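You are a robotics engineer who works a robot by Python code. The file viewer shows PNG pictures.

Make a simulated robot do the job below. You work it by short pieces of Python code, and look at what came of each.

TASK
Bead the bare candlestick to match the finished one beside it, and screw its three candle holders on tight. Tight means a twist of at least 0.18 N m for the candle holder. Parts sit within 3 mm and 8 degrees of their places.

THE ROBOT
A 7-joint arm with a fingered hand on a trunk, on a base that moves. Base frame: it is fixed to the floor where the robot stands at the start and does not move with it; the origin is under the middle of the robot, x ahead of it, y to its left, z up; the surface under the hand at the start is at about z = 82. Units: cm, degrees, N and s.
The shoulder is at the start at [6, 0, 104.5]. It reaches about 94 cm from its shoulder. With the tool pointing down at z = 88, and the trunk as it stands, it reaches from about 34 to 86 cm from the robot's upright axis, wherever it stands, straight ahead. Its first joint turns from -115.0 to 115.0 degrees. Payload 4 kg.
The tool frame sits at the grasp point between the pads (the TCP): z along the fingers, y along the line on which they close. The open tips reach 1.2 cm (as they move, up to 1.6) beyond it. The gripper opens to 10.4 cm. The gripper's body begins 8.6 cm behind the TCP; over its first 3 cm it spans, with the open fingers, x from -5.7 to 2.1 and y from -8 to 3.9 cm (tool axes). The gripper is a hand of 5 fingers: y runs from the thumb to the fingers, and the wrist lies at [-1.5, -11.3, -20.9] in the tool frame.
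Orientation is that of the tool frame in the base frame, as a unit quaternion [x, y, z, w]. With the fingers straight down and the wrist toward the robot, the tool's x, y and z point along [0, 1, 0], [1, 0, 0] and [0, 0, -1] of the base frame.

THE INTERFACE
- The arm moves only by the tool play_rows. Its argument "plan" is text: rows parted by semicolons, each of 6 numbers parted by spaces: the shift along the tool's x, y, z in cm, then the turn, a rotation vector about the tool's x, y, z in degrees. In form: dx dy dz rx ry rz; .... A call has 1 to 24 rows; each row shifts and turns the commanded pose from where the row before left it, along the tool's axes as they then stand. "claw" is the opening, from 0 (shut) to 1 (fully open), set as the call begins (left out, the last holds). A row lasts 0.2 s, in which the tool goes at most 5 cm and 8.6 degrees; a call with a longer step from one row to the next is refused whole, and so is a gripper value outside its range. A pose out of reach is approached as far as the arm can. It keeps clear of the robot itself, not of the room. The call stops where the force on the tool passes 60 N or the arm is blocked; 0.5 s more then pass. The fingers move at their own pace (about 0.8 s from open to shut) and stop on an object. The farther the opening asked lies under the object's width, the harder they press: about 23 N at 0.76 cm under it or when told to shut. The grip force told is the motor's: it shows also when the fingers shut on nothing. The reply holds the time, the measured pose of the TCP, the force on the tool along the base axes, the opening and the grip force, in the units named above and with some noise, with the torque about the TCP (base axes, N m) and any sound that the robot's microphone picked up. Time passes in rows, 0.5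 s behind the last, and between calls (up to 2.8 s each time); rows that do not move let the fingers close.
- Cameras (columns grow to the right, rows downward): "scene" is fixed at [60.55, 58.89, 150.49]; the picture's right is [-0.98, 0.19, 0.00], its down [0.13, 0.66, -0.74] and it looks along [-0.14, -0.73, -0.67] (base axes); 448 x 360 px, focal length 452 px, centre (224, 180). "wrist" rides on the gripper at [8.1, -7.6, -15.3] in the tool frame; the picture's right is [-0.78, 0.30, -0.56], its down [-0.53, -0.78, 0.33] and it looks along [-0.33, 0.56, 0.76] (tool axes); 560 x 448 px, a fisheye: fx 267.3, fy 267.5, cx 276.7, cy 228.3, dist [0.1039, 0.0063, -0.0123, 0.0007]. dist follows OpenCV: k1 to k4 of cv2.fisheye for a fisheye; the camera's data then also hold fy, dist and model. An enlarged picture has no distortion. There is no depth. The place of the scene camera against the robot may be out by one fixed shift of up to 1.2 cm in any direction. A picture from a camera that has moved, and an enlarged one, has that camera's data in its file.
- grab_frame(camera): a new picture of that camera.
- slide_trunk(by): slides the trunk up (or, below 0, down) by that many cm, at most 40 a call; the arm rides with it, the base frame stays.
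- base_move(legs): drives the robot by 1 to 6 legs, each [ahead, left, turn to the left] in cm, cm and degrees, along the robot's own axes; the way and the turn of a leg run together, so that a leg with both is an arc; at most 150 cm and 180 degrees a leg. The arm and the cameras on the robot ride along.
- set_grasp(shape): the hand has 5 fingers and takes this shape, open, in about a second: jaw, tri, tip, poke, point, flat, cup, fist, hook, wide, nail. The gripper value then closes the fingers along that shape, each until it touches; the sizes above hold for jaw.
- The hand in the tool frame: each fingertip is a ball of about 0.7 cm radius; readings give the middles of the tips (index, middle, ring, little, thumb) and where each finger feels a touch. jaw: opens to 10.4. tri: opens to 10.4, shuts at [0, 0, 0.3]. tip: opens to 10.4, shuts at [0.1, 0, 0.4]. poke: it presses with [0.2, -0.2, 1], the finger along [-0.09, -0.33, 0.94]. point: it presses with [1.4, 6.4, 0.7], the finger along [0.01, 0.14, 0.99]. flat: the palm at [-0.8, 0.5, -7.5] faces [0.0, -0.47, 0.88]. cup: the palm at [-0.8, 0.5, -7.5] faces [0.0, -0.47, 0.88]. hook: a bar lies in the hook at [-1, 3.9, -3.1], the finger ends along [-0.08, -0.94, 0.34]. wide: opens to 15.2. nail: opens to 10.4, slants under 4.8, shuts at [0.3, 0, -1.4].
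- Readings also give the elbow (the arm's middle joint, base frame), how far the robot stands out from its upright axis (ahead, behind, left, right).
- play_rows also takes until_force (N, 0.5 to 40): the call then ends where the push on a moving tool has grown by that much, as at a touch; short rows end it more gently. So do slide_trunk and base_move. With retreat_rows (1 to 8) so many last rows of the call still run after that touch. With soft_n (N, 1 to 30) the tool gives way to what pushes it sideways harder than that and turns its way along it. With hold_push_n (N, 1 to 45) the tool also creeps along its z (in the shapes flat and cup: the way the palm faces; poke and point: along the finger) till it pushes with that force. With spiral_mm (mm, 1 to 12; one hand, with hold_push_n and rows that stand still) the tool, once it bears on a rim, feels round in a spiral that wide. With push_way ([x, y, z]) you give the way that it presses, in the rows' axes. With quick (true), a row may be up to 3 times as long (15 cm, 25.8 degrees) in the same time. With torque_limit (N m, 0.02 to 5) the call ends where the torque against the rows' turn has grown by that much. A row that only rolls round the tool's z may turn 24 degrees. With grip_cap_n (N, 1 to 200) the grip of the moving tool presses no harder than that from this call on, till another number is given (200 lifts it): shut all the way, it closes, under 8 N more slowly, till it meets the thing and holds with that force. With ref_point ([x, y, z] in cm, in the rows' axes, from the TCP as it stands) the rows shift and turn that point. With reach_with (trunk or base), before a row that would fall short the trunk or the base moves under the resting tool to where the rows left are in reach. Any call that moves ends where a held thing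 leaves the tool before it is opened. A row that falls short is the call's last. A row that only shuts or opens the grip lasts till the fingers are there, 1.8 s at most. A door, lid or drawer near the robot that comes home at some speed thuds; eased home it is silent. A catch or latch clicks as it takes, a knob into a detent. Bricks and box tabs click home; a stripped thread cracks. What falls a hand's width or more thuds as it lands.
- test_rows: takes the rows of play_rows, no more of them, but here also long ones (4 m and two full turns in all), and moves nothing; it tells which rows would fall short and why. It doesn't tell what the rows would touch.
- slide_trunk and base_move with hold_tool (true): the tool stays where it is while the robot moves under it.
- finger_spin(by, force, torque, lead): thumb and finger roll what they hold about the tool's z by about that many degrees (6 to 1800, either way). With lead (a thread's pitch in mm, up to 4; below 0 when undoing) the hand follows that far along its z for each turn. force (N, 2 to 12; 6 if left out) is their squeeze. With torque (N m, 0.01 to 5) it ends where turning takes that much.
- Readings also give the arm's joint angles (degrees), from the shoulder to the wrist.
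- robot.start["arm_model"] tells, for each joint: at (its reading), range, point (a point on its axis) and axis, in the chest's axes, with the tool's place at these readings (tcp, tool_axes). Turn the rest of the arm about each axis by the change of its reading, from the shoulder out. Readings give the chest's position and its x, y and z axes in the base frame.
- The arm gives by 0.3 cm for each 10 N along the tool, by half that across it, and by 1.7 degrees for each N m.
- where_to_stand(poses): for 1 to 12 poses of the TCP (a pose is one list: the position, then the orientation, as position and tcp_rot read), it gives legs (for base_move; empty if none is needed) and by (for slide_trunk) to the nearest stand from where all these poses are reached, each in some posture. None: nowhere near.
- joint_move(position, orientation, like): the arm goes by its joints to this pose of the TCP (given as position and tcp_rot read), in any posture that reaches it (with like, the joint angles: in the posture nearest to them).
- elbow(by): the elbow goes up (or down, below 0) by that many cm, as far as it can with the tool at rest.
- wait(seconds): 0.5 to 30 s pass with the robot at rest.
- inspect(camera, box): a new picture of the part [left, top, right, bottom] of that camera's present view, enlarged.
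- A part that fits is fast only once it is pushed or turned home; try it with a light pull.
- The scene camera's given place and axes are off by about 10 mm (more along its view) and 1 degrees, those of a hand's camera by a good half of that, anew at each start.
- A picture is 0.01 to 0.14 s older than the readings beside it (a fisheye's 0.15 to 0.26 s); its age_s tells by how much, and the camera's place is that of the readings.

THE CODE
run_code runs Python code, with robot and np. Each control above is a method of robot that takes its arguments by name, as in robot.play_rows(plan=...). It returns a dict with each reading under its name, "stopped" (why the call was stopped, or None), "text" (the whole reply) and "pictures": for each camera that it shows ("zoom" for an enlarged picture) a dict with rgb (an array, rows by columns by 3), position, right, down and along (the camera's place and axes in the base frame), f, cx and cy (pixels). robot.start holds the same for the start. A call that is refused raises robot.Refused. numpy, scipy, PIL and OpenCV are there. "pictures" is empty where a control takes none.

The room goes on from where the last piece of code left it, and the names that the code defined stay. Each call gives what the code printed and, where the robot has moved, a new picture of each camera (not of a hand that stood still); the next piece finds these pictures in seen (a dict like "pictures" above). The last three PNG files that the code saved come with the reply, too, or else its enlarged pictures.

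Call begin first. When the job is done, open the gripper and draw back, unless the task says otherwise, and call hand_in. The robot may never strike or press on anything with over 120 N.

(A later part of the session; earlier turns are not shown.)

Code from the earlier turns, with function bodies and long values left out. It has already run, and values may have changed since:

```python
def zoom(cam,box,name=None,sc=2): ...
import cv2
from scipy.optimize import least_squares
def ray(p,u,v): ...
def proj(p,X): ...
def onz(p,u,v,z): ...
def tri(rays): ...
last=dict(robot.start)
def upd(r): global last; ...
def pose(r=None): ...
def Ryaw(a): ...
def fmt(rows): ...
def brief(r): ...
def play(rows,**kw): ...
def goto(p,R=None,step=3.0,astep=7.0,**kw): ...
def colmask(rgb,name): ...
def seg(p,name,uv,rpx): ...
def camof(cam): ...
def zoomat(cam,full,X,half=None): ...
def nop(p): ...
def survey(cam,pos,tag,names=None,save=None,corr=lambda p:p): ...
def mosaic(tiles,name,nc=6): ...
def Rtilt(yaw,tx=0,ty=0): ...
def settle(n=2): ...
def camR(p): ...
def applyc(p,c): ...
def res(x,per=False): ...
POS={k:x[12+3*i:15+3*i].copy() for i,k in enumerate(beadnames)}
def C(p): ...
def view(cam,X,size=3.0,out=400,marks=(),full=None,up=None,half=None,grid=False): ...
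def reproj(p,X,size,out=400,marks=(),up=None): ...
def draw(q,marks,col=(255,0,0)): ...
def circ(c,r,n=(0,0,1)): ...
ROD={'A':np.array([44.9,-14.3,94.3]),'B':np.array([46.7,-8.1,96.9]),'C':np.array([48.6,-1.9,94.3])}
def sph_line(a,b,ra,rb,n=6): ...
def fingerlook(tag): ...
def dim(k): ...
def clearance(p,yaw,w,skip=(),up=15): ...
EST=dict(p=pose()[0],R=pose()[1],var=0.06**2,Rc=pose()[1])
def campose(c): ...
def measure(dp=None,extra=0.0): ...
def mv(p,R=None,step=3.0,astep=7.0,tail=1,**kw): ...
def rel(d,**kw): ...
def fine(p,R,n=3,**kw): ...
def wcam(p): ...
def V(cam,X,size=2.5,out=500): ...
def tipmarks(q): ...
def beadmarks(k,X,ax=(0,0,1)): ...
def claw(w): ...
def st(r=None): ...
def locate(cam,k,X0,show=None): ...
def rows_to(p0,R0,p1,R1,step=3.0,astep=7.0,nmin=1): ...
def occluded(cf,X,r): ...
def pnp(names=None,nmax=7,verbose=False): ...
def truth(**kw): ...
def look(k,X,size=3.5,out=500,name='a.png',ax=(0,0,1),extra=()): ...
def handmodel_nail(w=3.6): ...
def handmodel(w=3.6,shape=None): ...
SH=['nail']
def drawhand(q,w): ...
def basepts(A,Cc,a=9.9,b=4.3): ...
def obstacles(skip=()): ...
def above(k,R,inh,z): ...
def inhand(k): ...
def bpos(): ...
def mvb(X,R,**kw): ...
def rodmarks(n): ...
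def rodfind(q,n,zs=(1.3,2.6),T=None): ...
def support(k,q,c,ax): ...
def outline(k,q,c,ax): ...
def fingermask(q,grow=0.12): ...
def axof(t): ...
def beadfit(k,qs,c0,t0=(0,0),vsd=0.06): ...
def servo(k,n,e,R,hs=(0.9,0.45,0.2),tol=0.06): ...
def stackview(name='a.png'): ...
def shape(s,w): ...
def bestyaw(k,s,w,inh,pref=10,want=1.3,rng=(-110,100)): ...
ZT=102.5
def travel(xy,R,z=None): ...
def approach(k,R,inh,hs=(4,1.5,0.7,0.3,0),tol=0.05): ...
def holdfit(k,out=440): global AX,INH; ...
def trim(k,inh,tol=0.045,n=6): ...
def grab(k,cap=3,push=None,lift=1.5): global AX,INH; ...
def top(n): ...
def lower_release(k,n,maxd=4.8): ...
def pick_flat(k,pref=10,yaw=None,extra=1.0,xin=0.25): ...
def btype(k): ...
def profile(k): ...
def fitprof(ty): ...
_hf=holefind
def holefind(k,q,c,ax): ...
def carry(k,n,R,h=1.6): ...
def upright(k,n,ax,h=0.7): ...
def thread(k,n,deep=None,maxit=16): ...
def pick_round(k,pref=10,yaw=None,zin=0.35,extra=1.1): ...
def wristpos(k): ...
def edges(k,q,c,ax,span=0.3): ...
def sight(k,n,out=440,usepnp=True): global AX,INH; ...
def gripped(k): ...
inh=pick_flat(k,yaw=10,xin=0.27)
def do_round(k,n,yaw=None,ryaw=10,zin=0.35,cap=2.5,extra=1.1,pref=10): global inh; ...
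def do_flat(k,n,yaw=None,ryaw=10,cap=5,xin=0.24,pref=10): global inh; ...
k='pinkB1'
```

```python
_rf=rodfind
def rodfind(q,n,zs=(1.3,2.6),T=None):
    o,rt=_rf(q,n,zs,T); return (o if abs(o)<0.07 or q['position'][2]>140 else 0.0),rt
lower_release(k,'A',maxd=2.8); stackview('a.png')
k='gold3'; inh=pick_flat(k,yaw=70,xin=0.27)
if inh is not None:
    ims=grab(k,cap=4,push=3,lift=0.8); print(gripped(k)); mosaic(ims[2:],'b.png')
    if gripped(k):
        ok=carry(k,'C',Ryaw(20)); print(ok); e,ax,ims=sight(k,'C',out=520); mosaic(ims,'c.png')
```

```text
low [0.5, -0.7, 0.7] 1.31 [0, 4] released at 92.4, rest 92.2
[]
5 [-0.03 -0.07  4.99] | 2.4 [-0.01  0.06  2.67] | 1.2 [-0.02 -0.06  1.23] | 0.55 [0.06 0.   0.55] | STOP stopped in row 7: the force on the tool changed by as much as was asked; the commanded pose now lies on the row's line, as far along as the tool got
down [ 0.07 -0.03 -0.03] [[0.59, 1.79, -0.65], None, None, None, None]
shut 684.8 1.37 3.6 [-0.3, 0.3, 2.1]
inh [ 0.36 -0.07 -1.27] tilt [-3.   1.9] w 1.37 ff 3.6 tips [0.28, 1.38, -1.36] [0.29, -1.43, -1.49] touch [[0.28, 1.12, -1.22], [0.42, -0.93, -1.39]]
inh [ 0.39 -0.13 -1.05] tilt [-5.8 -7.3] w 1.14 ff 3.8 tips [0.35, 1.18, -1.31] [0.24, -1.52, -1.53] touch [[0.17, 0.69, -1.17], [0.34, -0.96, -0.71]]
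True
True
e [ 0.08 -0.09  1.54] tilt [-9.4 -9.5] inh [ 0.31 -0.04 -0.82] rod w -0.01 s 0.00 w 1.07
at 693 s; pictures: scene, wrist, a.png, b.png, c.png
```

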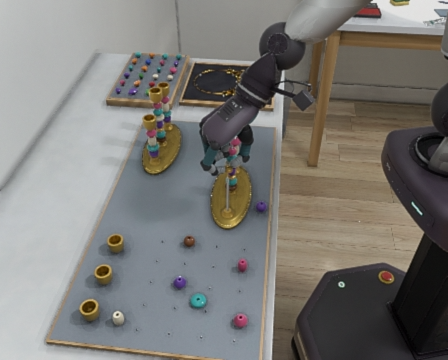

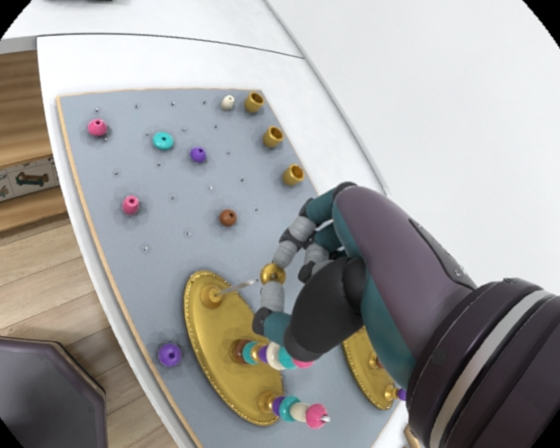

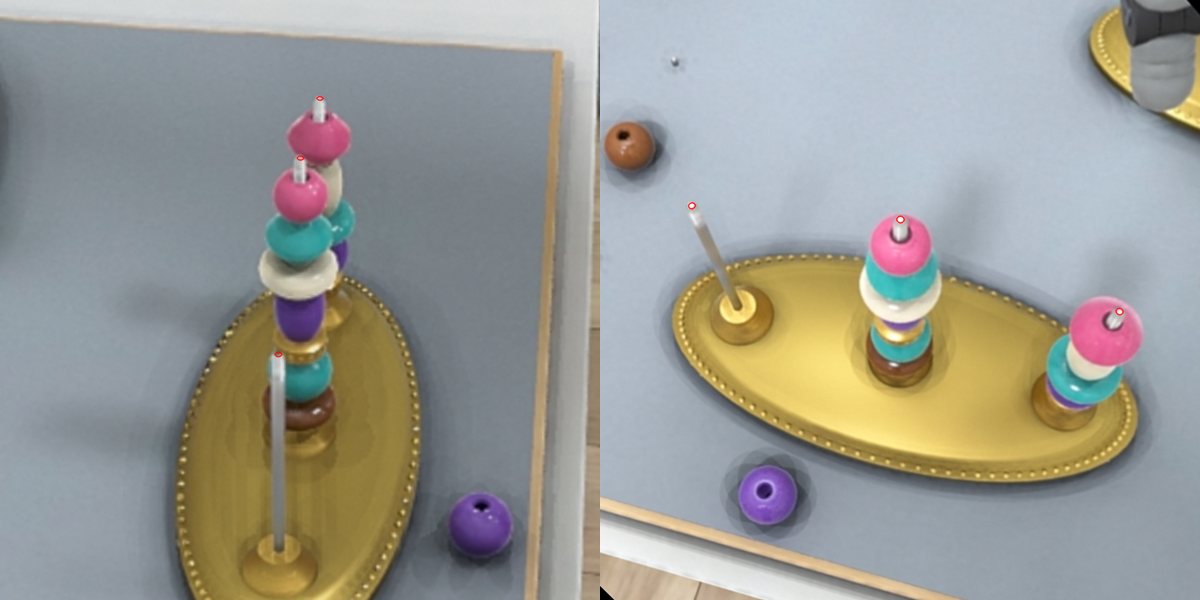

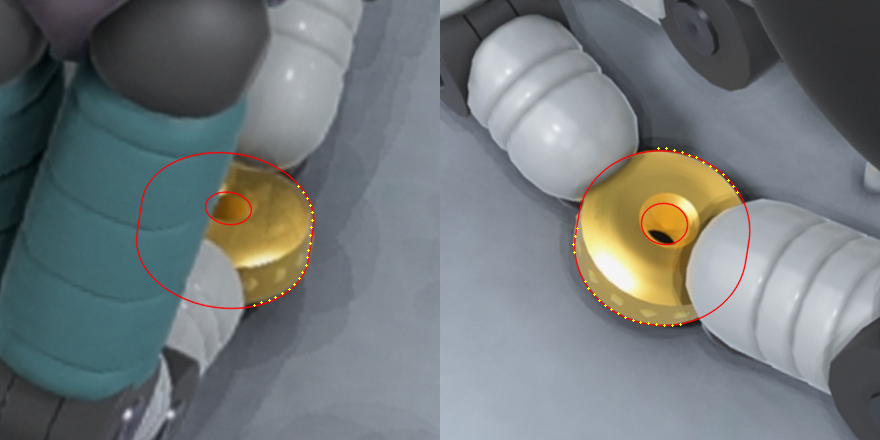

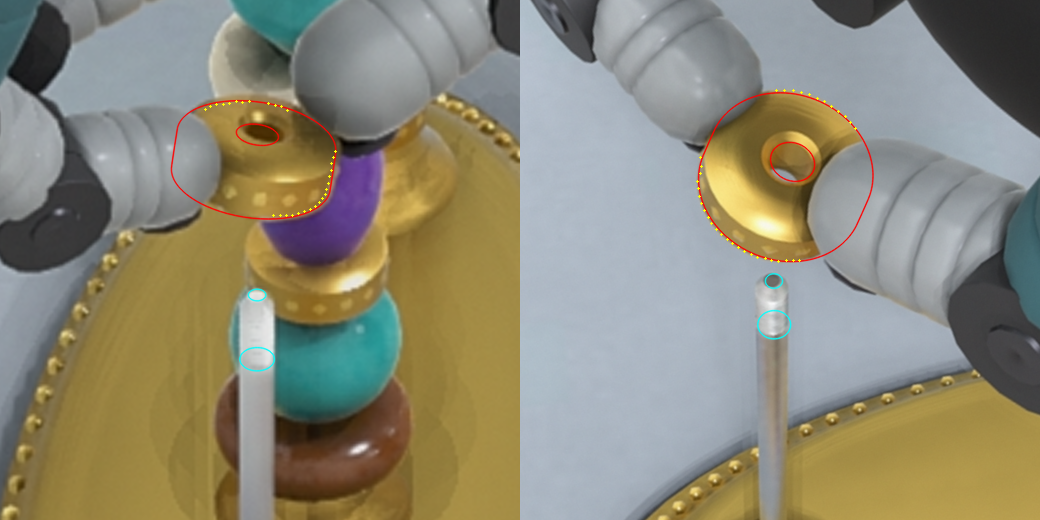

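```python
PRI=[0.3,0.15]
def beadfit(k,qs,c0,t0=(0,0),vsd=0.06):
    x=np.r_[c0,t0,np.zeros(len(qs)),0]
    for it in range(2):
        E=[edges(k,q,x[:3],axof(x[3:5]),0.3 if it==0 and PRI[0]>0.1 else 0.15) for q in qs]; Hs=[holefind(k,q,x[:3],axof(x[3:5])) for q in qs]
        D=[np.array([ray(q,*e)[1] for e in Ee]) if len(Ee) else np.zeros((0,3)) for q,Ee in zip(qs,E)]
        def f(x):
            out=[]; ax=axof(x[3:5])
            for j,q in enumerate(qs):
                c=x[:3]+([0,0,x[-1]] if q['position'][2]<140 else 0)
                N,h,a,L=support(k,q,c,ax)
                if len(D[j]): P=q['position']+D[j]/(D[j]@a)[:,None]*L-c; out+=list(((P@N.T-h).max(1)-x[5+j])/0.05)
                if Hs[j] is not None: out+=list((proj(q,c+ax*(dim(k)[1]/2-0.07))-Hs[j])/(q['f']/L)/np.array([0.015,0.03]))
            return np.r_[out,(x[:3]-c0)/PRI[0],(x[3:5]-t0)/PRI[1],x[5:-1]/0.02,x[-1]/vsd]
        x=least_squares(f,x,loss='soft_l1').x
    c,ax=x[:3],axof(x[3:5]); ims=[]
    for j,q in enumerate(qs):
        cc=c+([0,0,x[-1]] if q['position'][2]<140 else 0)
        im=draw(q,[outline(k,q,cc,ax),circ(cc+ax*(dim(k)[1]/2-0.07),0.24,ax)])
        for e in E[j]: cv2.circle(im,(int(e[0]),int(e[1])),1,(255,255,0),-1)
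        if Hs[j] is not None: cv2.circle(im,(int(Hs[j][0]),int(Hs[j][1])),2,(0,255,0),-1)
        ims.append(im)
    return c,ax,ims
upright(k,'C',ax,h=1.2); e,ax,ims0=sight(k,'C'); PRI[:]=[0.05,0.06]
r=rel([-e[0],-e[1],0.3-e[2]],step=0.4,until_force=2.5,tail=0); e,ax,ims=sight(k,'C'); mosaic(ims0+ims,'a.png',4)
```

```text
e [ 0.08 -0.11  1.  ] tilt [-1.6 19.5] inh [ 0.32  0.02 -0.76] rod w -0.04 s -0.00 w 1.07
e [ 0.07 -0.01  0.41] tilt [-1.5 16.5] inh [ 0.34 -0.   -0.8 ] rod w -0.03 s 0.00 w 1.07
at 695 s; pictures: scene, wrist, a.png
```

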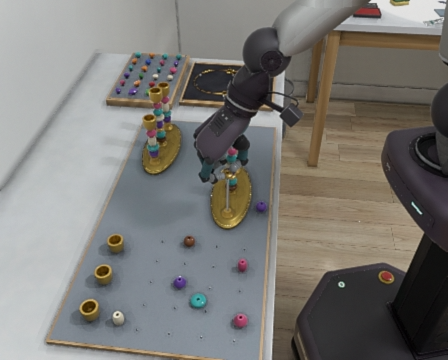

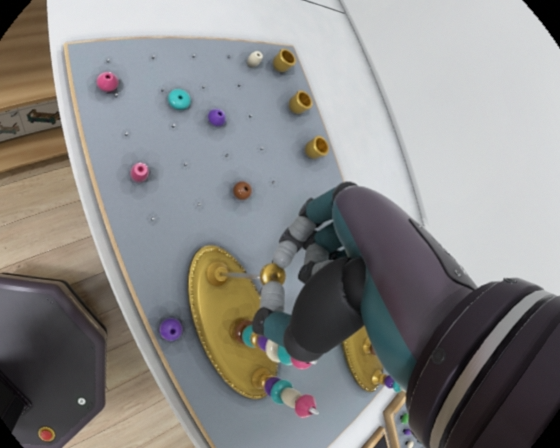

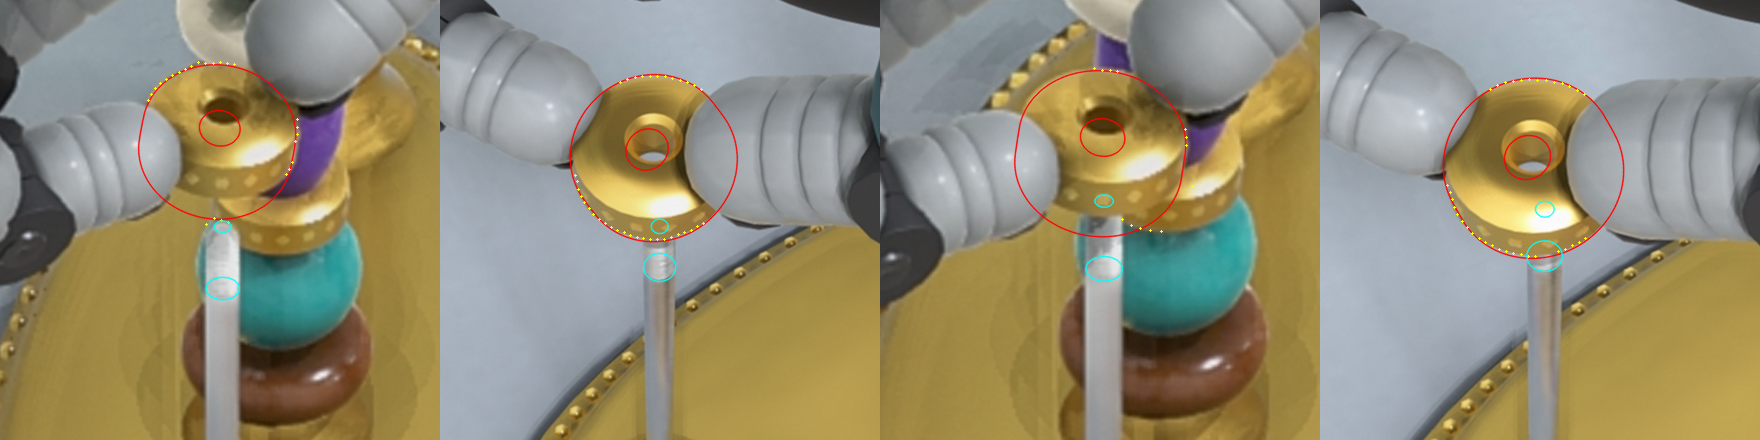

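```python
_edges=edges; NOSE=[True]
def edges(k,q,c,ax,span=0.3): return np.zeros((0,2)) if (NOSE[0] and q['position'][2]>140) else _edges(k,q,c,ax,span)
def holefind(k,q,c,ax): return None if (k.startswith('gold') and q['position'][2]<140) else _hf(k,q,c,ax)
AX=EST['R'].inv().apply([0,0,1.]); INH=np.array([0.31,-0.04,-0.86]); PRI[:]=[0.15,0.06]
e,ax,ims=sight(k,'C',out=520); mosaic(ims,'a.png',4)
```

```text
e [-0.05  0.17  0.67] tilt [-0.8  1. ] inh [ 0.43 -0.15 -1.07] rod w -0.03 s 0.00 w 1.07
at 695 s; pictures: a.png
```

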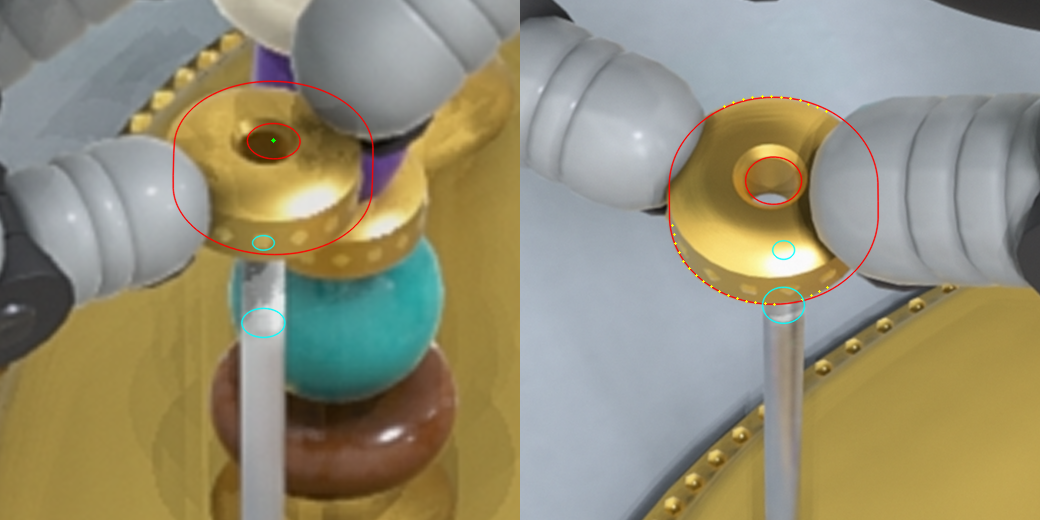

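```python
X=bpos(); 
MAN=[np.array([263.,146.])]
def holefind(k,q,c,ax):
    if k.startswith('gold'): return MAN[0] if q['position'][2]>140 else None
    return _hf(k,q,c,ax)
INH=np.array([0.31,-0.04,-0.86]); AX=EST['R'].inv().apply([0,0,1.])
e,ax,ims0=sight(k,'C',out=520); MAN[0]=None; PRI[:]=[0.04,0.04]
r=rel([-e[0]*0.85,-e[1]*0.85,0.2-e[2]],step=0.3,until_force=2.5,tail=0); e,ax,ims=sight(k,'C',out=520); mosaic(ims0+ims,'a.png',2)
```

```text
e [0.03 0.11 0.54] tilt [-0.6  0.9] inh [ 0.35 -0.07 -0.95] rod w -0.02 s 0.00 w 1.07
e [-0.07 -0.02  0.27] tilt [-0.7  1.5] inh [ 0.36 -0.07 -0.94] rod w -0.03 s 0.00 w 1.07
at 696 s; pictures: scene, wrist, a.png
```

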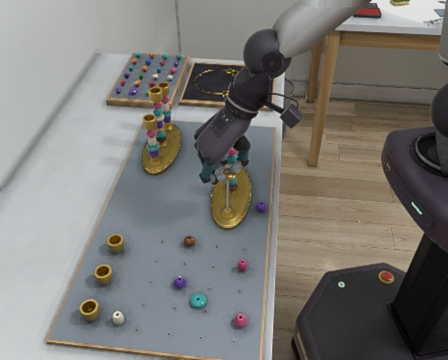

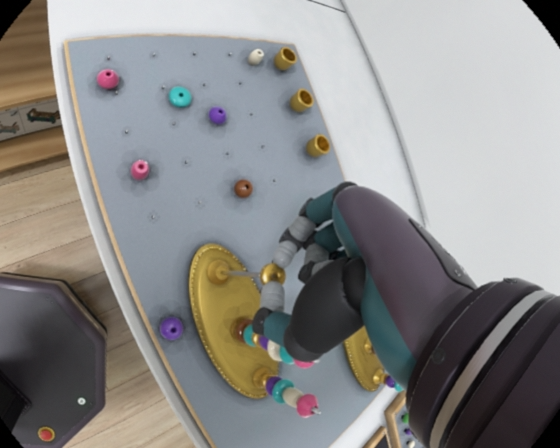

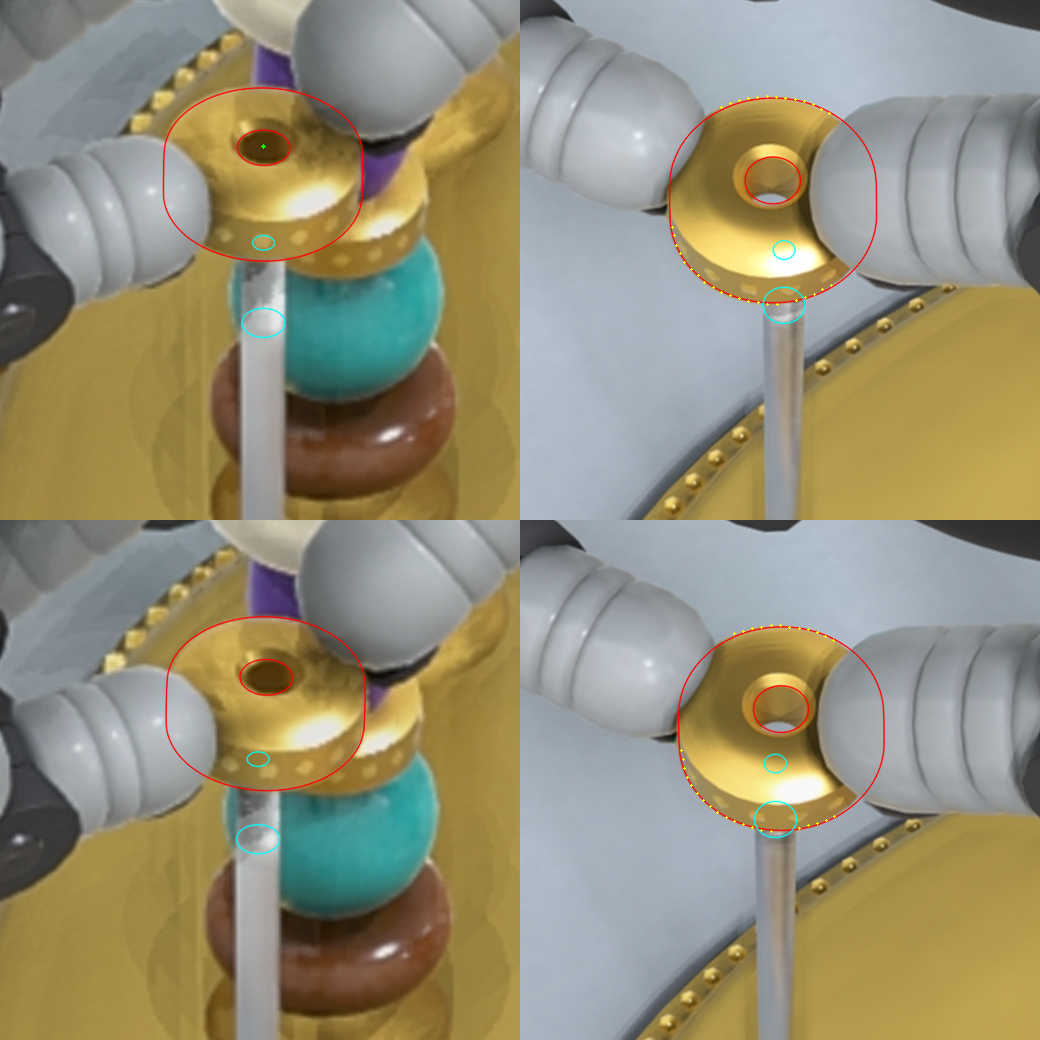

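```python
ok,e,ims=thread(k,'C'); mosaic(ims[2:],'a.png',2); print(ok)
def clearR(p,R,w,skip=()):
    H=handmodel(w); Ob=obstacles(skip); X=np.array(p)+R.apply(H[:,:3])
    return float((np.linalg.norm(X[:,None]-Ob[None,:,:3],axis=2)-H[:,3:4]-Ob[None,:,3]).min())
print([round(clearR(EST['p']-[0,0,d],EST['R'],3.0,('C',)),1) for d in range(5)])
```

```text
e [-0.06 -0.02  0.27] tilt [-0.8  2. ] inh [ 0.36 -0.07 -0.94] rod w -0.03 s 0.00 w 1.07
  t 696.7 F [0.5, -0.2, 0.2] e [-0.06 -0.09 -0.07] tilt [-1.1  2.4] inh [ 0.37 -0.07 -0.94] rod w -0.04 s 0.00 w 1.07
  t 697.0 F [0.2, -0.1, 0.4] e [-0.03 -0.02 -0.16] tilt [-1.4  2.8] inh [ 0.37 -0.07 -0.94] rod w -0.04 s 0.00 w 1.07
  t 697.9 F [-0.6, -1.2, 0.4] e [-0.    0.01 -0.29] tilt [-1.8  3.2] inh [ 0.36 -0.08 -0.94] rod w -0.03 s 0.00 w 1.07
  t 699.1 F [-0.8, -2.2, 1.1] e [ 0.02 -0.   -0.65] tilt [-2.2  3.5] inh [ 0.34 -0.09 -0.94] rod w -0.03 s 0.00 w 1.07
  t 700.4 F [-0.8, -1.5, 1.0] e [ 0.01  0.01 -1.23] tilt [-2.5  3.8] inh [ 0.32 -0.1  -0.95] rod w -0.04 s 0.00 w 1.07
True
[2.8, 2.7, 2.7, 2.6, 2.6]
at 700 s; pictures: scene, wrist, a.png
```

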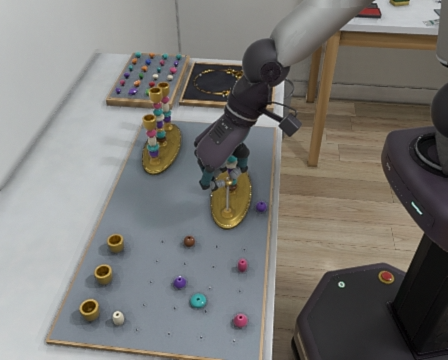

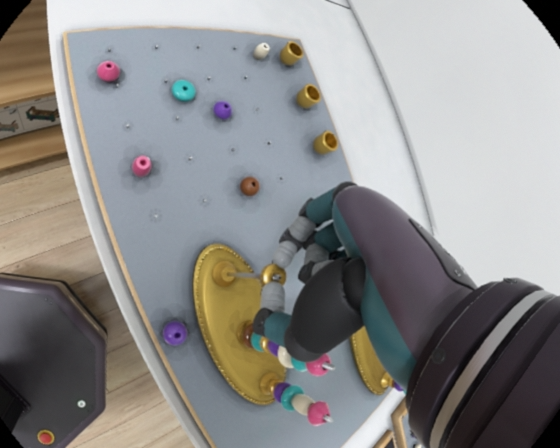

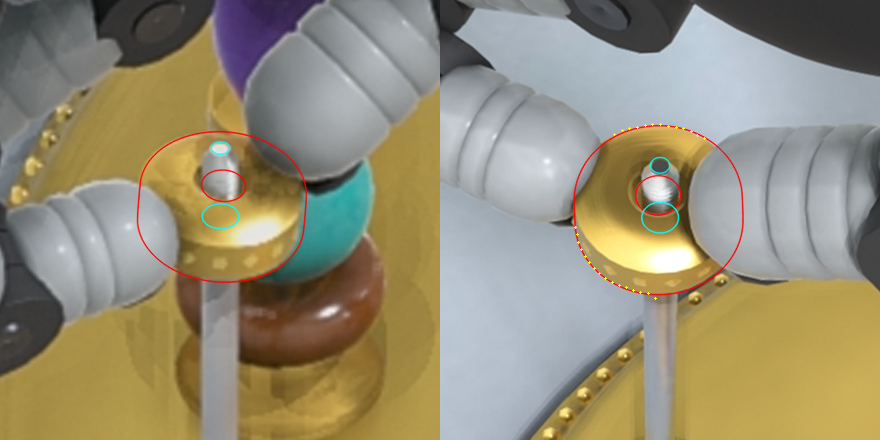

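```python
lower_release(k,'C',maxd=4.0)
def toC(k,ryaw=20):
    NOSE[0]=False; PRI[:]=[0.3,0.15]; R=Ryaw(ryaw)
    T=ROD['C']+[5,1,dim(k)[1]/2+2.5]-R.apply(INH); zt=ROD['B'][2]+dim(k)[1]/2+2.5+max(INH[2],0)
    r=mv([*EST['p'][:2],zt],step=3,tail=0)
    if not r['stopped']: r=mv([*T[:2],zt],R,step=3.5,astep=8,tail=0)
    if not r['stopped']: r=mv(T,R,step=1.2,tail=0)
    if r['stopped']: return False,[]
    truth(nmax=6); ims=holdfit(k); ims=holdfit(k)
    NOSE[0]=True; PRI[:]=[0.05,0.04]
    r=mvb(ROD['C']+[0,0,dim(k)[1]/2+1.4],R,step=1.2,tail=0)
    if r['stopped']: return False,ims
    ok,e,i2=thread(k,'C'); NOSE[0]=False; PRI[:]=[0.3,0.15]; return ok,ims+i2
def doC(k,flat=False,cap=2.5,**kw):
    NOSE[0]=False; PRI[:]=[0.3,0.15]
    inh=(pick_flat if flat else pick_round)(k,**kw)
    if inh is None: look(k,POS[k],4,440,'b.png'); return False
    ims=grab(k,cap=cap,push=3 if flat else None,lift=0.6); print(gripped(k))
    if not gripped(k): mosaic(ims,'b.png',4); return False
    ok,out=toC(k); print(ok)
    if out: mosaic([cv2.resize(i,(330,330),interpolation=cv2.INTER_AREA) for i in out],'b.png',6)
    return ok
k='purpR2'; print(locate('scene',k,POS[k])-POS[k]); SH[0]='tip'
print({y:round(float(clearance(POS[k]+[0,0,0.35],y,3.2,(k,))),1) for y in range(-110,60,10)}); SH[0]=last['shape']; stackview('a.png')
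```

```text
low [-0.5, -2.3, -0.1] 1.06 [0, 4] low [2.4, -2.7, 0.8] 1.07 [0, 4] low [2.6, -0.9, 1.0] 1.07 [0, 4] released at 90.1, rest 85.5
[]
[ 0.   -0.02  0.  ]
{-110: 1.6, -100: 1.2, -90: 0.9, -80: 0.5, -70: 0.3, -60: -0.0, -50: -0.2, -40: -0.3, -30: -0.4, -20: -0.3, -10: -0.3, 0: -0.4, 10: -0.8, 20: -0.5, 30: 0.0, 40: 0.3, 50: 0.3}
at 711 s; pictures: scene, wrist, a.png
```

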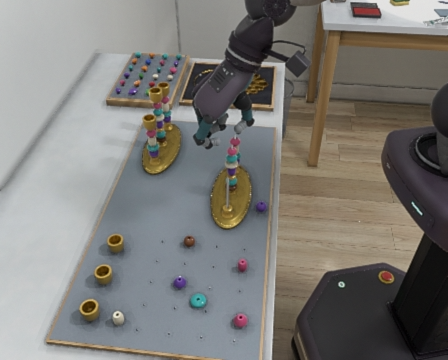

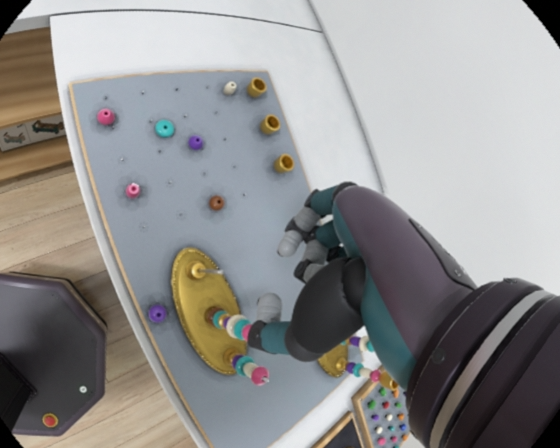

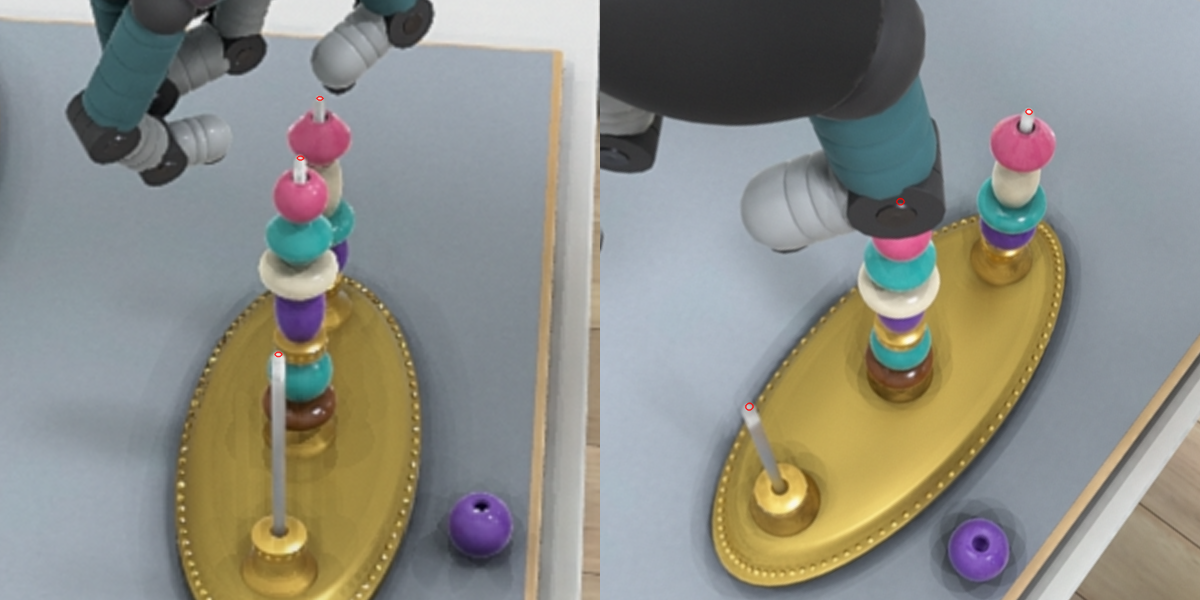

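```python
r=mv([*EST['p'][:2],104]); r=mv([*POS[k][:2],104],Ryaw(-45))
p1=np.array([*POS[k][:2],102.5]); rows=[rows_to(EST['p'],EST['R'],p1,Ryaw(-108),99,99)]
def one(p0,R0,p1,R1): return list(R0.inv().apply(p1-p0))+list((R0.inv()*R1).as_rotvec(degrees=True))
t=robot.test_rows(plan=fmt([one(EST['p'],EST['R'],p1,Ryaw(-108)),[0,0,18,0,0,0]])); print(t['text'])
```

```text
every row is in reach
fingertips at the last pose, as now bent (base frame): [[41.2, -4.9, 85.7], [41.0, -2.1, 89.1], [39.7, -1.3, 90.0], [38.5, -0.9, 90.6], [42.6, -0.6, 85.9]]
at 716 s; pictures: scene, wrist
```

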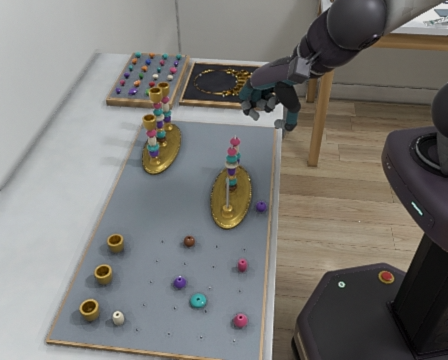

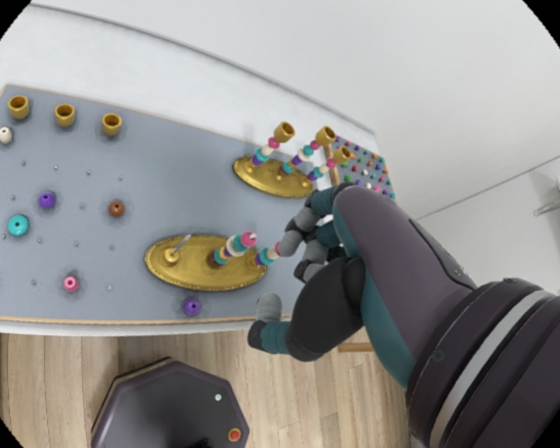

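```python
def pick_round(k,pref=10,yaw=None,zin=0.35,extra=1.1,slow=False):
    inh=np.array([0,-0.02,zin]); w=dim(k)[0]+extra
    if EST['p'][2]<ZT-0.5: mv([*EST['p'][:2],ZT])
    shape('tip',w); R=Ryaw(bestyaw(k,'tip',w,inh,pref) if yaw is None else yaw)
    T=POS[k]-R.apply(inh); travel(T,R)
    for i,h in enumerate(((14,9) if slow else ())+(4,1.8,0.7,0.25)):
        r=mv(T+[0,0,h],R if h>0.5 else None,step=(0.7 if slow else 1.6) if h>3 else 0.5,**({} if (h>3 and not slow) else dict(until_force=3))); truth(nmax=6); print(h,inhand(k)-inh,end=' | ')
        if r['stopped']: print(r.get('touch')); return None
    trim(k,inh,tol=0.055,n=8); return inh
ok=doC(k,yaw=-108,slow=True)
```

```text
14 [-0.06  0.33 14.02] | 9 [ 0.11 -0.17  8.94] | 4 [-0.07 -0.04  3.97] | 1.8 [ 0.04 -0.02  1.83] | 0.7 [-0.   -0.    0.67] | 0.25 [-0.01 -0.03  0.25] | [-0.01  0.01  0.05] | 
shut 736.3 1.97 2.1 [0.6, -0.2, 0.7]
inh [ 0.09 -0.31 -0.12] tilt [3.  0.6] w 1.97 ff 2.1 tips [0.03, 1.49, 0.36] [0.01, -1.67, 0.22] touch [[-0.03, 0.89, 0.42], [-0.03, -1.08, 0.35]]
inh [ 0.06 -0.29 -0.05] tilt [ 3.1 -0.3] w 2.01 ff 2.6 tips [0.03, 1.49, 0.36] [0.01, -1.67, 0.22] touch [[0.04, 0.98, 0.44], [-0.03, -1.16, 0.26]]
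True
inh [-0.16 -0.02  0.48] tilt [1.1 1.6] w 1.67 ff 2.2 tips [0.03, 1.49, 0.36] [-0.02, -1.67, 0.23] touch [[-0.03, 1.07, 0.45], [0.05, -1.08, 0.32]]
inh [-0.16 -0.03  0.48] tilt [1.4 1.4] w 1.67 ff 2.2 tips [0.03, 1.49, 0.36] [-0.02, -1.67, 0.23] touch [[-0.03, 1.07, 0.45], [0.05, -1.08, 0.32]]
e [-0.02  0.08  1.35] tilt [-0.5  1.6] inh [-0.13 -0.05  0.46] rod w -0.01 s 0.00 w 1.67
  t 750.4 F [-0.1, 0.5, -0.3] e [-0.07 -0.15  0.52] tilt [0.4 1.6] inh [-0.17 -0.02  0.53] rod w -0.04 s 0.00 w 1.67
  t 751.2 F [-0.3, 0.0, 0.5] e [ 0.06 -0.07  0.17] tilt [0.8 1.4] inh [-0.2   0.01  0.57] rod w -0.05 s 0.00 w 1.67
  t 752.2 F [0.3, 0.6, -0.3] e [-0.01  0.08 -0.04] tilt [-0.1  1.6] inh [-0.19 -0.01  0.55] rod w -0.02 s 0.00 w 1.67
  t 752.9 F [-0.4, -0.1, 0.0] e [-0.04  0.04 -0.28] tilt [0.  1.7] inh [-0.19 -0.    0.56] rod w -0.03 s 0.00 w 1.67
  t 753.9 F [-0.6, -0.8, 0.2] e [ 0.03 -0.04 -0.68] tilt [0.3 1.8] inh [-0.2   0.01  0.55] rod w -0.03 s 0.00 w 1.67
  t 755.4 F [0.3, 1.0, 0.6] e [ 0.03 -0.04 -1.27] tilt [0.1 1.8] inh [-0.19 -0.    0.53] rod w -0.02 s 0.00 w 1.67
True
at 755 s; pictures: scene, wrist, b.png
```

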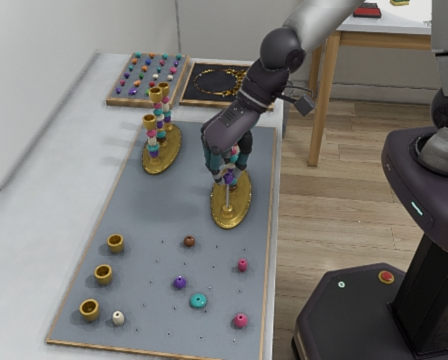

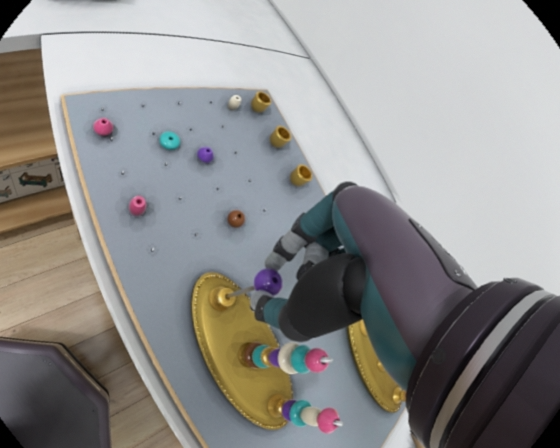

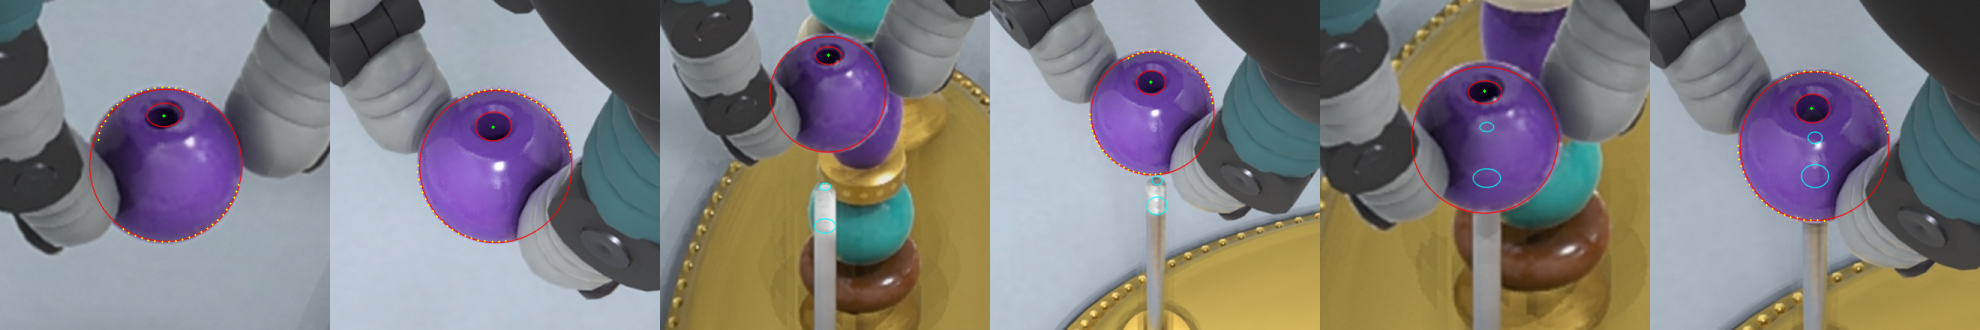

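```python
lower_release(k,'C',maxd=2.3)
k='tealD2'; print(locate('scene',k,POS[k])-POS[k]); SH[0]='nail'
print({y:round(float(clearance(np.array([*POS[k][:2],82.4])-Ryaw(y).apply([0.24,0,0]),y,3.5,(k,))),1) for y in range(-120,100,4)}); SH[0]=last['shape']; stackview('a.png')
```

```text
low [1.2, -0.3, -0.1] 1.67 [0, 4] low [-0.2, 0.3, -0.7] 1.67 [0, 4] released at 91.7, rest 86.9
[]
[-0.   -0.02  0.  ]
{-120: 0.0, -116: 0.2, -112: 0.4, -108: 0.6, -104: 0.6, -100: 0.5, -96: 0.4, -92: 0.2, -88: 0.1, -84: -0.0, -80: -0.1, -76: -0.2, -72: -0.4, -68: -0.7, -64: -0.9, -60: -1.1, -56: -1.1, -52: -1.1, -48: -0.9, -44: -0.7, -40: -0.5, -36: -0.2, -32: -0.1, -28: -0.0, -24: 0.1, -20: 0.2, -16: 0.2, -12: 0.2, -8: 0.2, -4: 0.1, 0: -0.0, 4: -0.1, 8: -0.1, 12: -0.1, 16: 0.1, 20: 0.3, 24: 0.3, 28: 0.1, 32: -0.1, 36: -0.3, 40: -0.4, 44: -0.4, 48: -0.4, 52: -0.3, 56: -0.1, 60: 0.0, 64: 0.2, 68: 0.4, 72: 0.6, 76: 0.8, 80: 0.7, 84: 0.6, 88: 0.4, 92: 0.3, 96: -0.0}
at 763 s; pictures: scene, wrist, a.png
```

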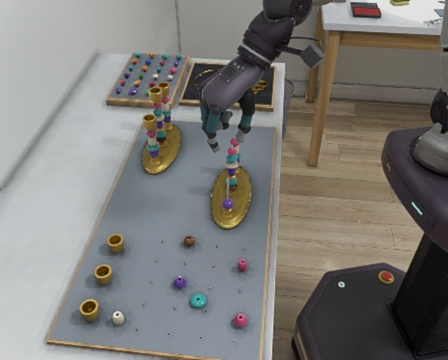

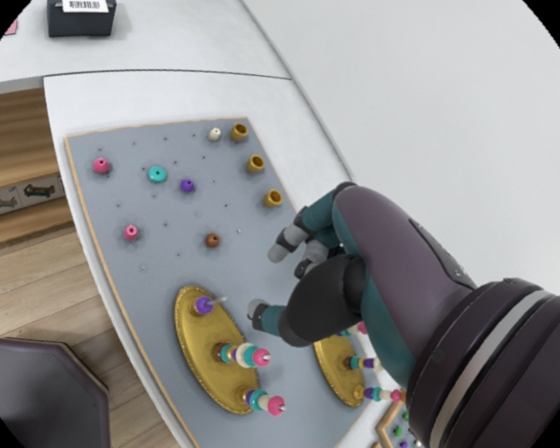

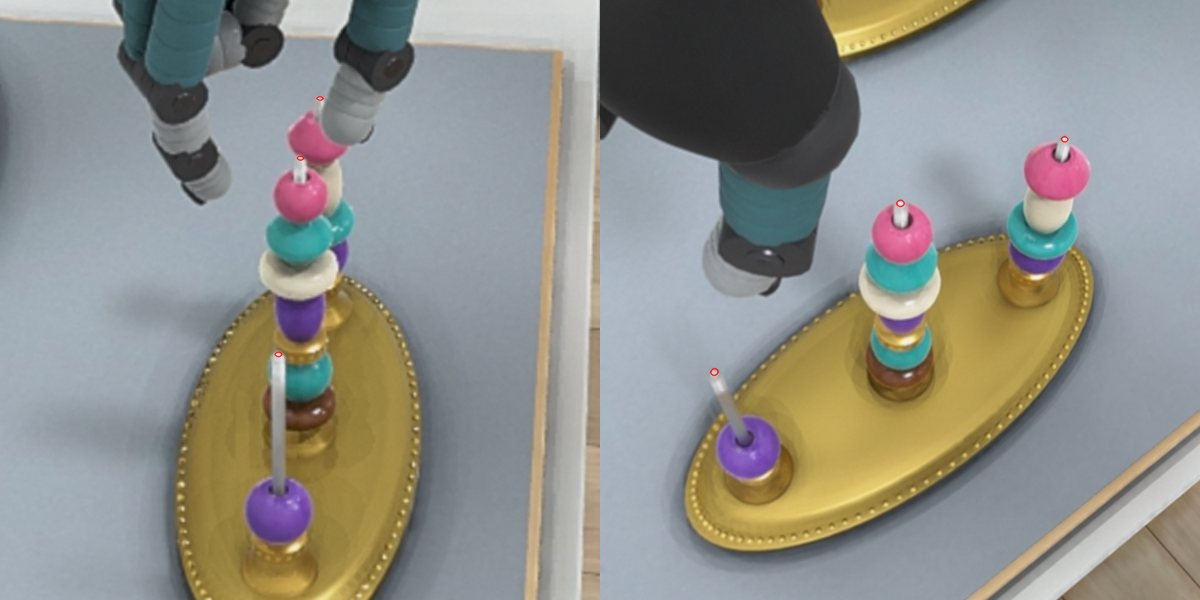

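```python
ok=doC(k,flat=True,cap=5,yaw=76,xin=0.24)
```

```text
5 [ 0.05 -0.21  5.12] | 2.4 [-0.07 -0.03  2.33] | 1.2 [0.08 0.01 1.27] | 0.55 [-0.01  0.05  0.52] | STOP stopped in row 6: the force on the tool changed by as much as was asked; the commanded pose now lies on the row's line, as far along as the tool got
down [-0.03  0.07 -0.01] [[0.45, 2.1, -0.6], None, None, None, None]
shut 780.5 1.85 5.4 [-0.3, -1.7, 3.7]
inh [ 0.28 -0.08 -1.31] tilt [-3.3  0.3] w 1.85 ff 5.4 tips [0.22, 1.63, -1.34] [0.26, -1.75, -1.48] touch [[0.45, 1.21, -1.19], [0.25, -1.27, -1.37]]
inh [ 0.29 -0.07 -1.23] tilt [-3.3 -0.1] w 1.85 ff 5.2 tips [0.28, 1.54, -1.36] [0.26, -1.75, -1.48] touch [[0.27, 1.15, -1.17], [0.29, -1.31, -1.29]]
True
inh [ 0.22 -0.13 -1.14] tilt [ 0.6 -0.3] w 1.88 ff 4.7 tips [0.3, 1.57, -1.37] [0.22, -1.84, -1.5] touch [[0.16, 1.1, -1.23], [0.21, -1.39, -1.2]]
inh [ 0.22 -0.13 -1.13] tilt [ 0.6 -0.4] w 1.88 ff 4.7 tips [0.3, 1.57, -1.37] [0.22, -1.84, -1.5] touch [[0.16, 1.1, -1.23], [0.21, -1.39, -1.2]]
e [ 0.16 -0.08  1.36] tilt [-2.6  1.2] inh [ 0.28 -0.16 -1.13] rod w -0.03 s 0.00 w 1.87
  t 791.1 F [0.1, -0.3, -0.4] e [ 0.05 -0.04  0.5 ] tilt [-2.5  1.3] inh [ 0.25 -0.12 -1.14] rod w -0.03 s 0.00 w 1.87
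  t 791.9 F [0.3, 0.4, -0.3] e [-0.02  0.02  0.22] tilt [-3.2  1.6] inh [ 0.25 -0.13 -1.11] rod w -0.03 s 0.00 w 1.87
  t 792.7 F [-0.1, 0.2, -0.6] e [-0.06  0.05 -0.01] tilt [-2.9  1.8] inh [ 0.23 -0.1  -1.09] rod w -0.03 s 0.00 w 1.87
STOP stopped in row 2: the force on the tool changed by as much as was asked; the commanded pose now lies on the row's line, as far along as the tool got
  t 793.9 F [-2.2, 0.1, -0.4] e [-0.05  0.05 -0.3 ] tilt [-3.1  1. ] inh [ 0.23 -0.1  -1.12] rod w -0.04 s 0.00 w 1.88
STOP stopped in row 4: the force on the tool changed by as much as was asked; the commanded pose now lies on the row's line, as far along as the tool got
  t 795.2 F [-0.3, 0.2, 0.0] e [-0.   -0.03 -0.35] tilt [-0.8 -0.2] inh [ 0.24 -0.08 -1.05] rod w -0.04 s 0.00 w 1.72
  t 796.4 F [-1.1, -1.1, -0.9] e [-0.02 -0.02 -0.72] tilt [-0.3 -0.2] inh [ 0.23 -0.07 -1.  ] rod w -0.05 s 0.00 w 1.72
  t 797.7 F [-0.2, 0.5, -0.3] e [-0.19  0.11 -1.19] tilt [-0.4  1. ] inh [ 0.36 -0.2  -1.08] rod w -0.04 s 0.00 w 1.72
True
at 798 s; pictures: scene, wrist, b.png
```

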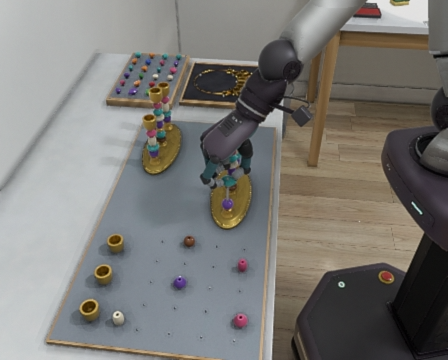

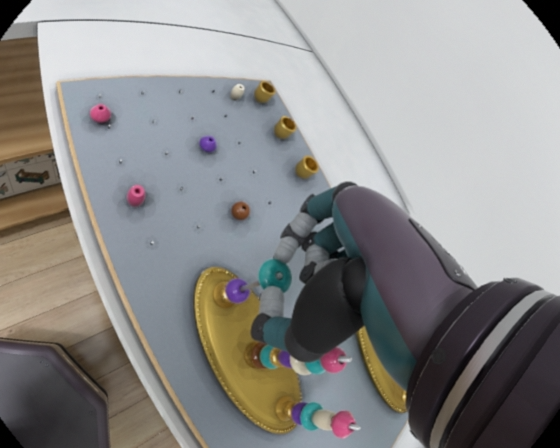

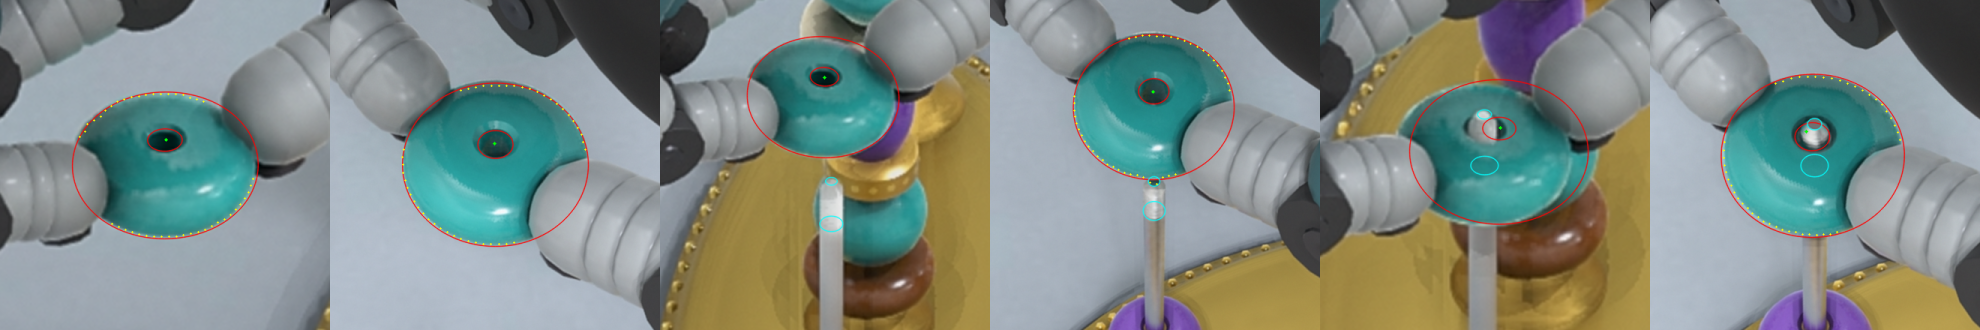

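```python
INH=np.array([0.23,-0.07,-1.03]); lower_release(k,'C',maxd=3.3)
k='creamO2'; print(locate('scene',k,POS[k])-POS[k]); SH[0]='tip'
print({y:round(float(clearance(POS[k]+[0,0,0.35],y,2.8,(k,))),1) for y in range(-120,100,6)}); SH[0]=last['shape']; stackview('a.png')
```

```text
low [-0.5, -1.2, 0.0] 1.81 [0, 4] low [0.1, -0.6, 0.7] 1.81 [0, 4] released at 90.8, rest 88.5
[]
[-0.02  0.02  0.  ]
{-120: 2.4, -114: 2.5, -108: 2.5, -102: 2.3, -96: 2.1, -90: 1.9, -84: 1.7, -78: 1.5, -72: 1.1, -66: 0.8, -60: 0.5, -54: 0.2, -48: 0.0, -42: -0.3, -36: -0.5, -30: -0.5, -24: -0.6, -18: -0.6, -12: -0.4, -6: -0.2, 0: 0.0, 6: 0.3, 12: 0.6, 18: 0.9, 24: 1.1, 30: 1.3, 36: 1.4, 42: 1.5, 48: 1.6, 54: 1.7, 60: 1.8, 66: 1.8, 72: 1.9, 78: 1.9, 84: 2.0, 90: 2.0, 96: 1.7}
at 807 s; pictures: scene, wrist, a.png
```

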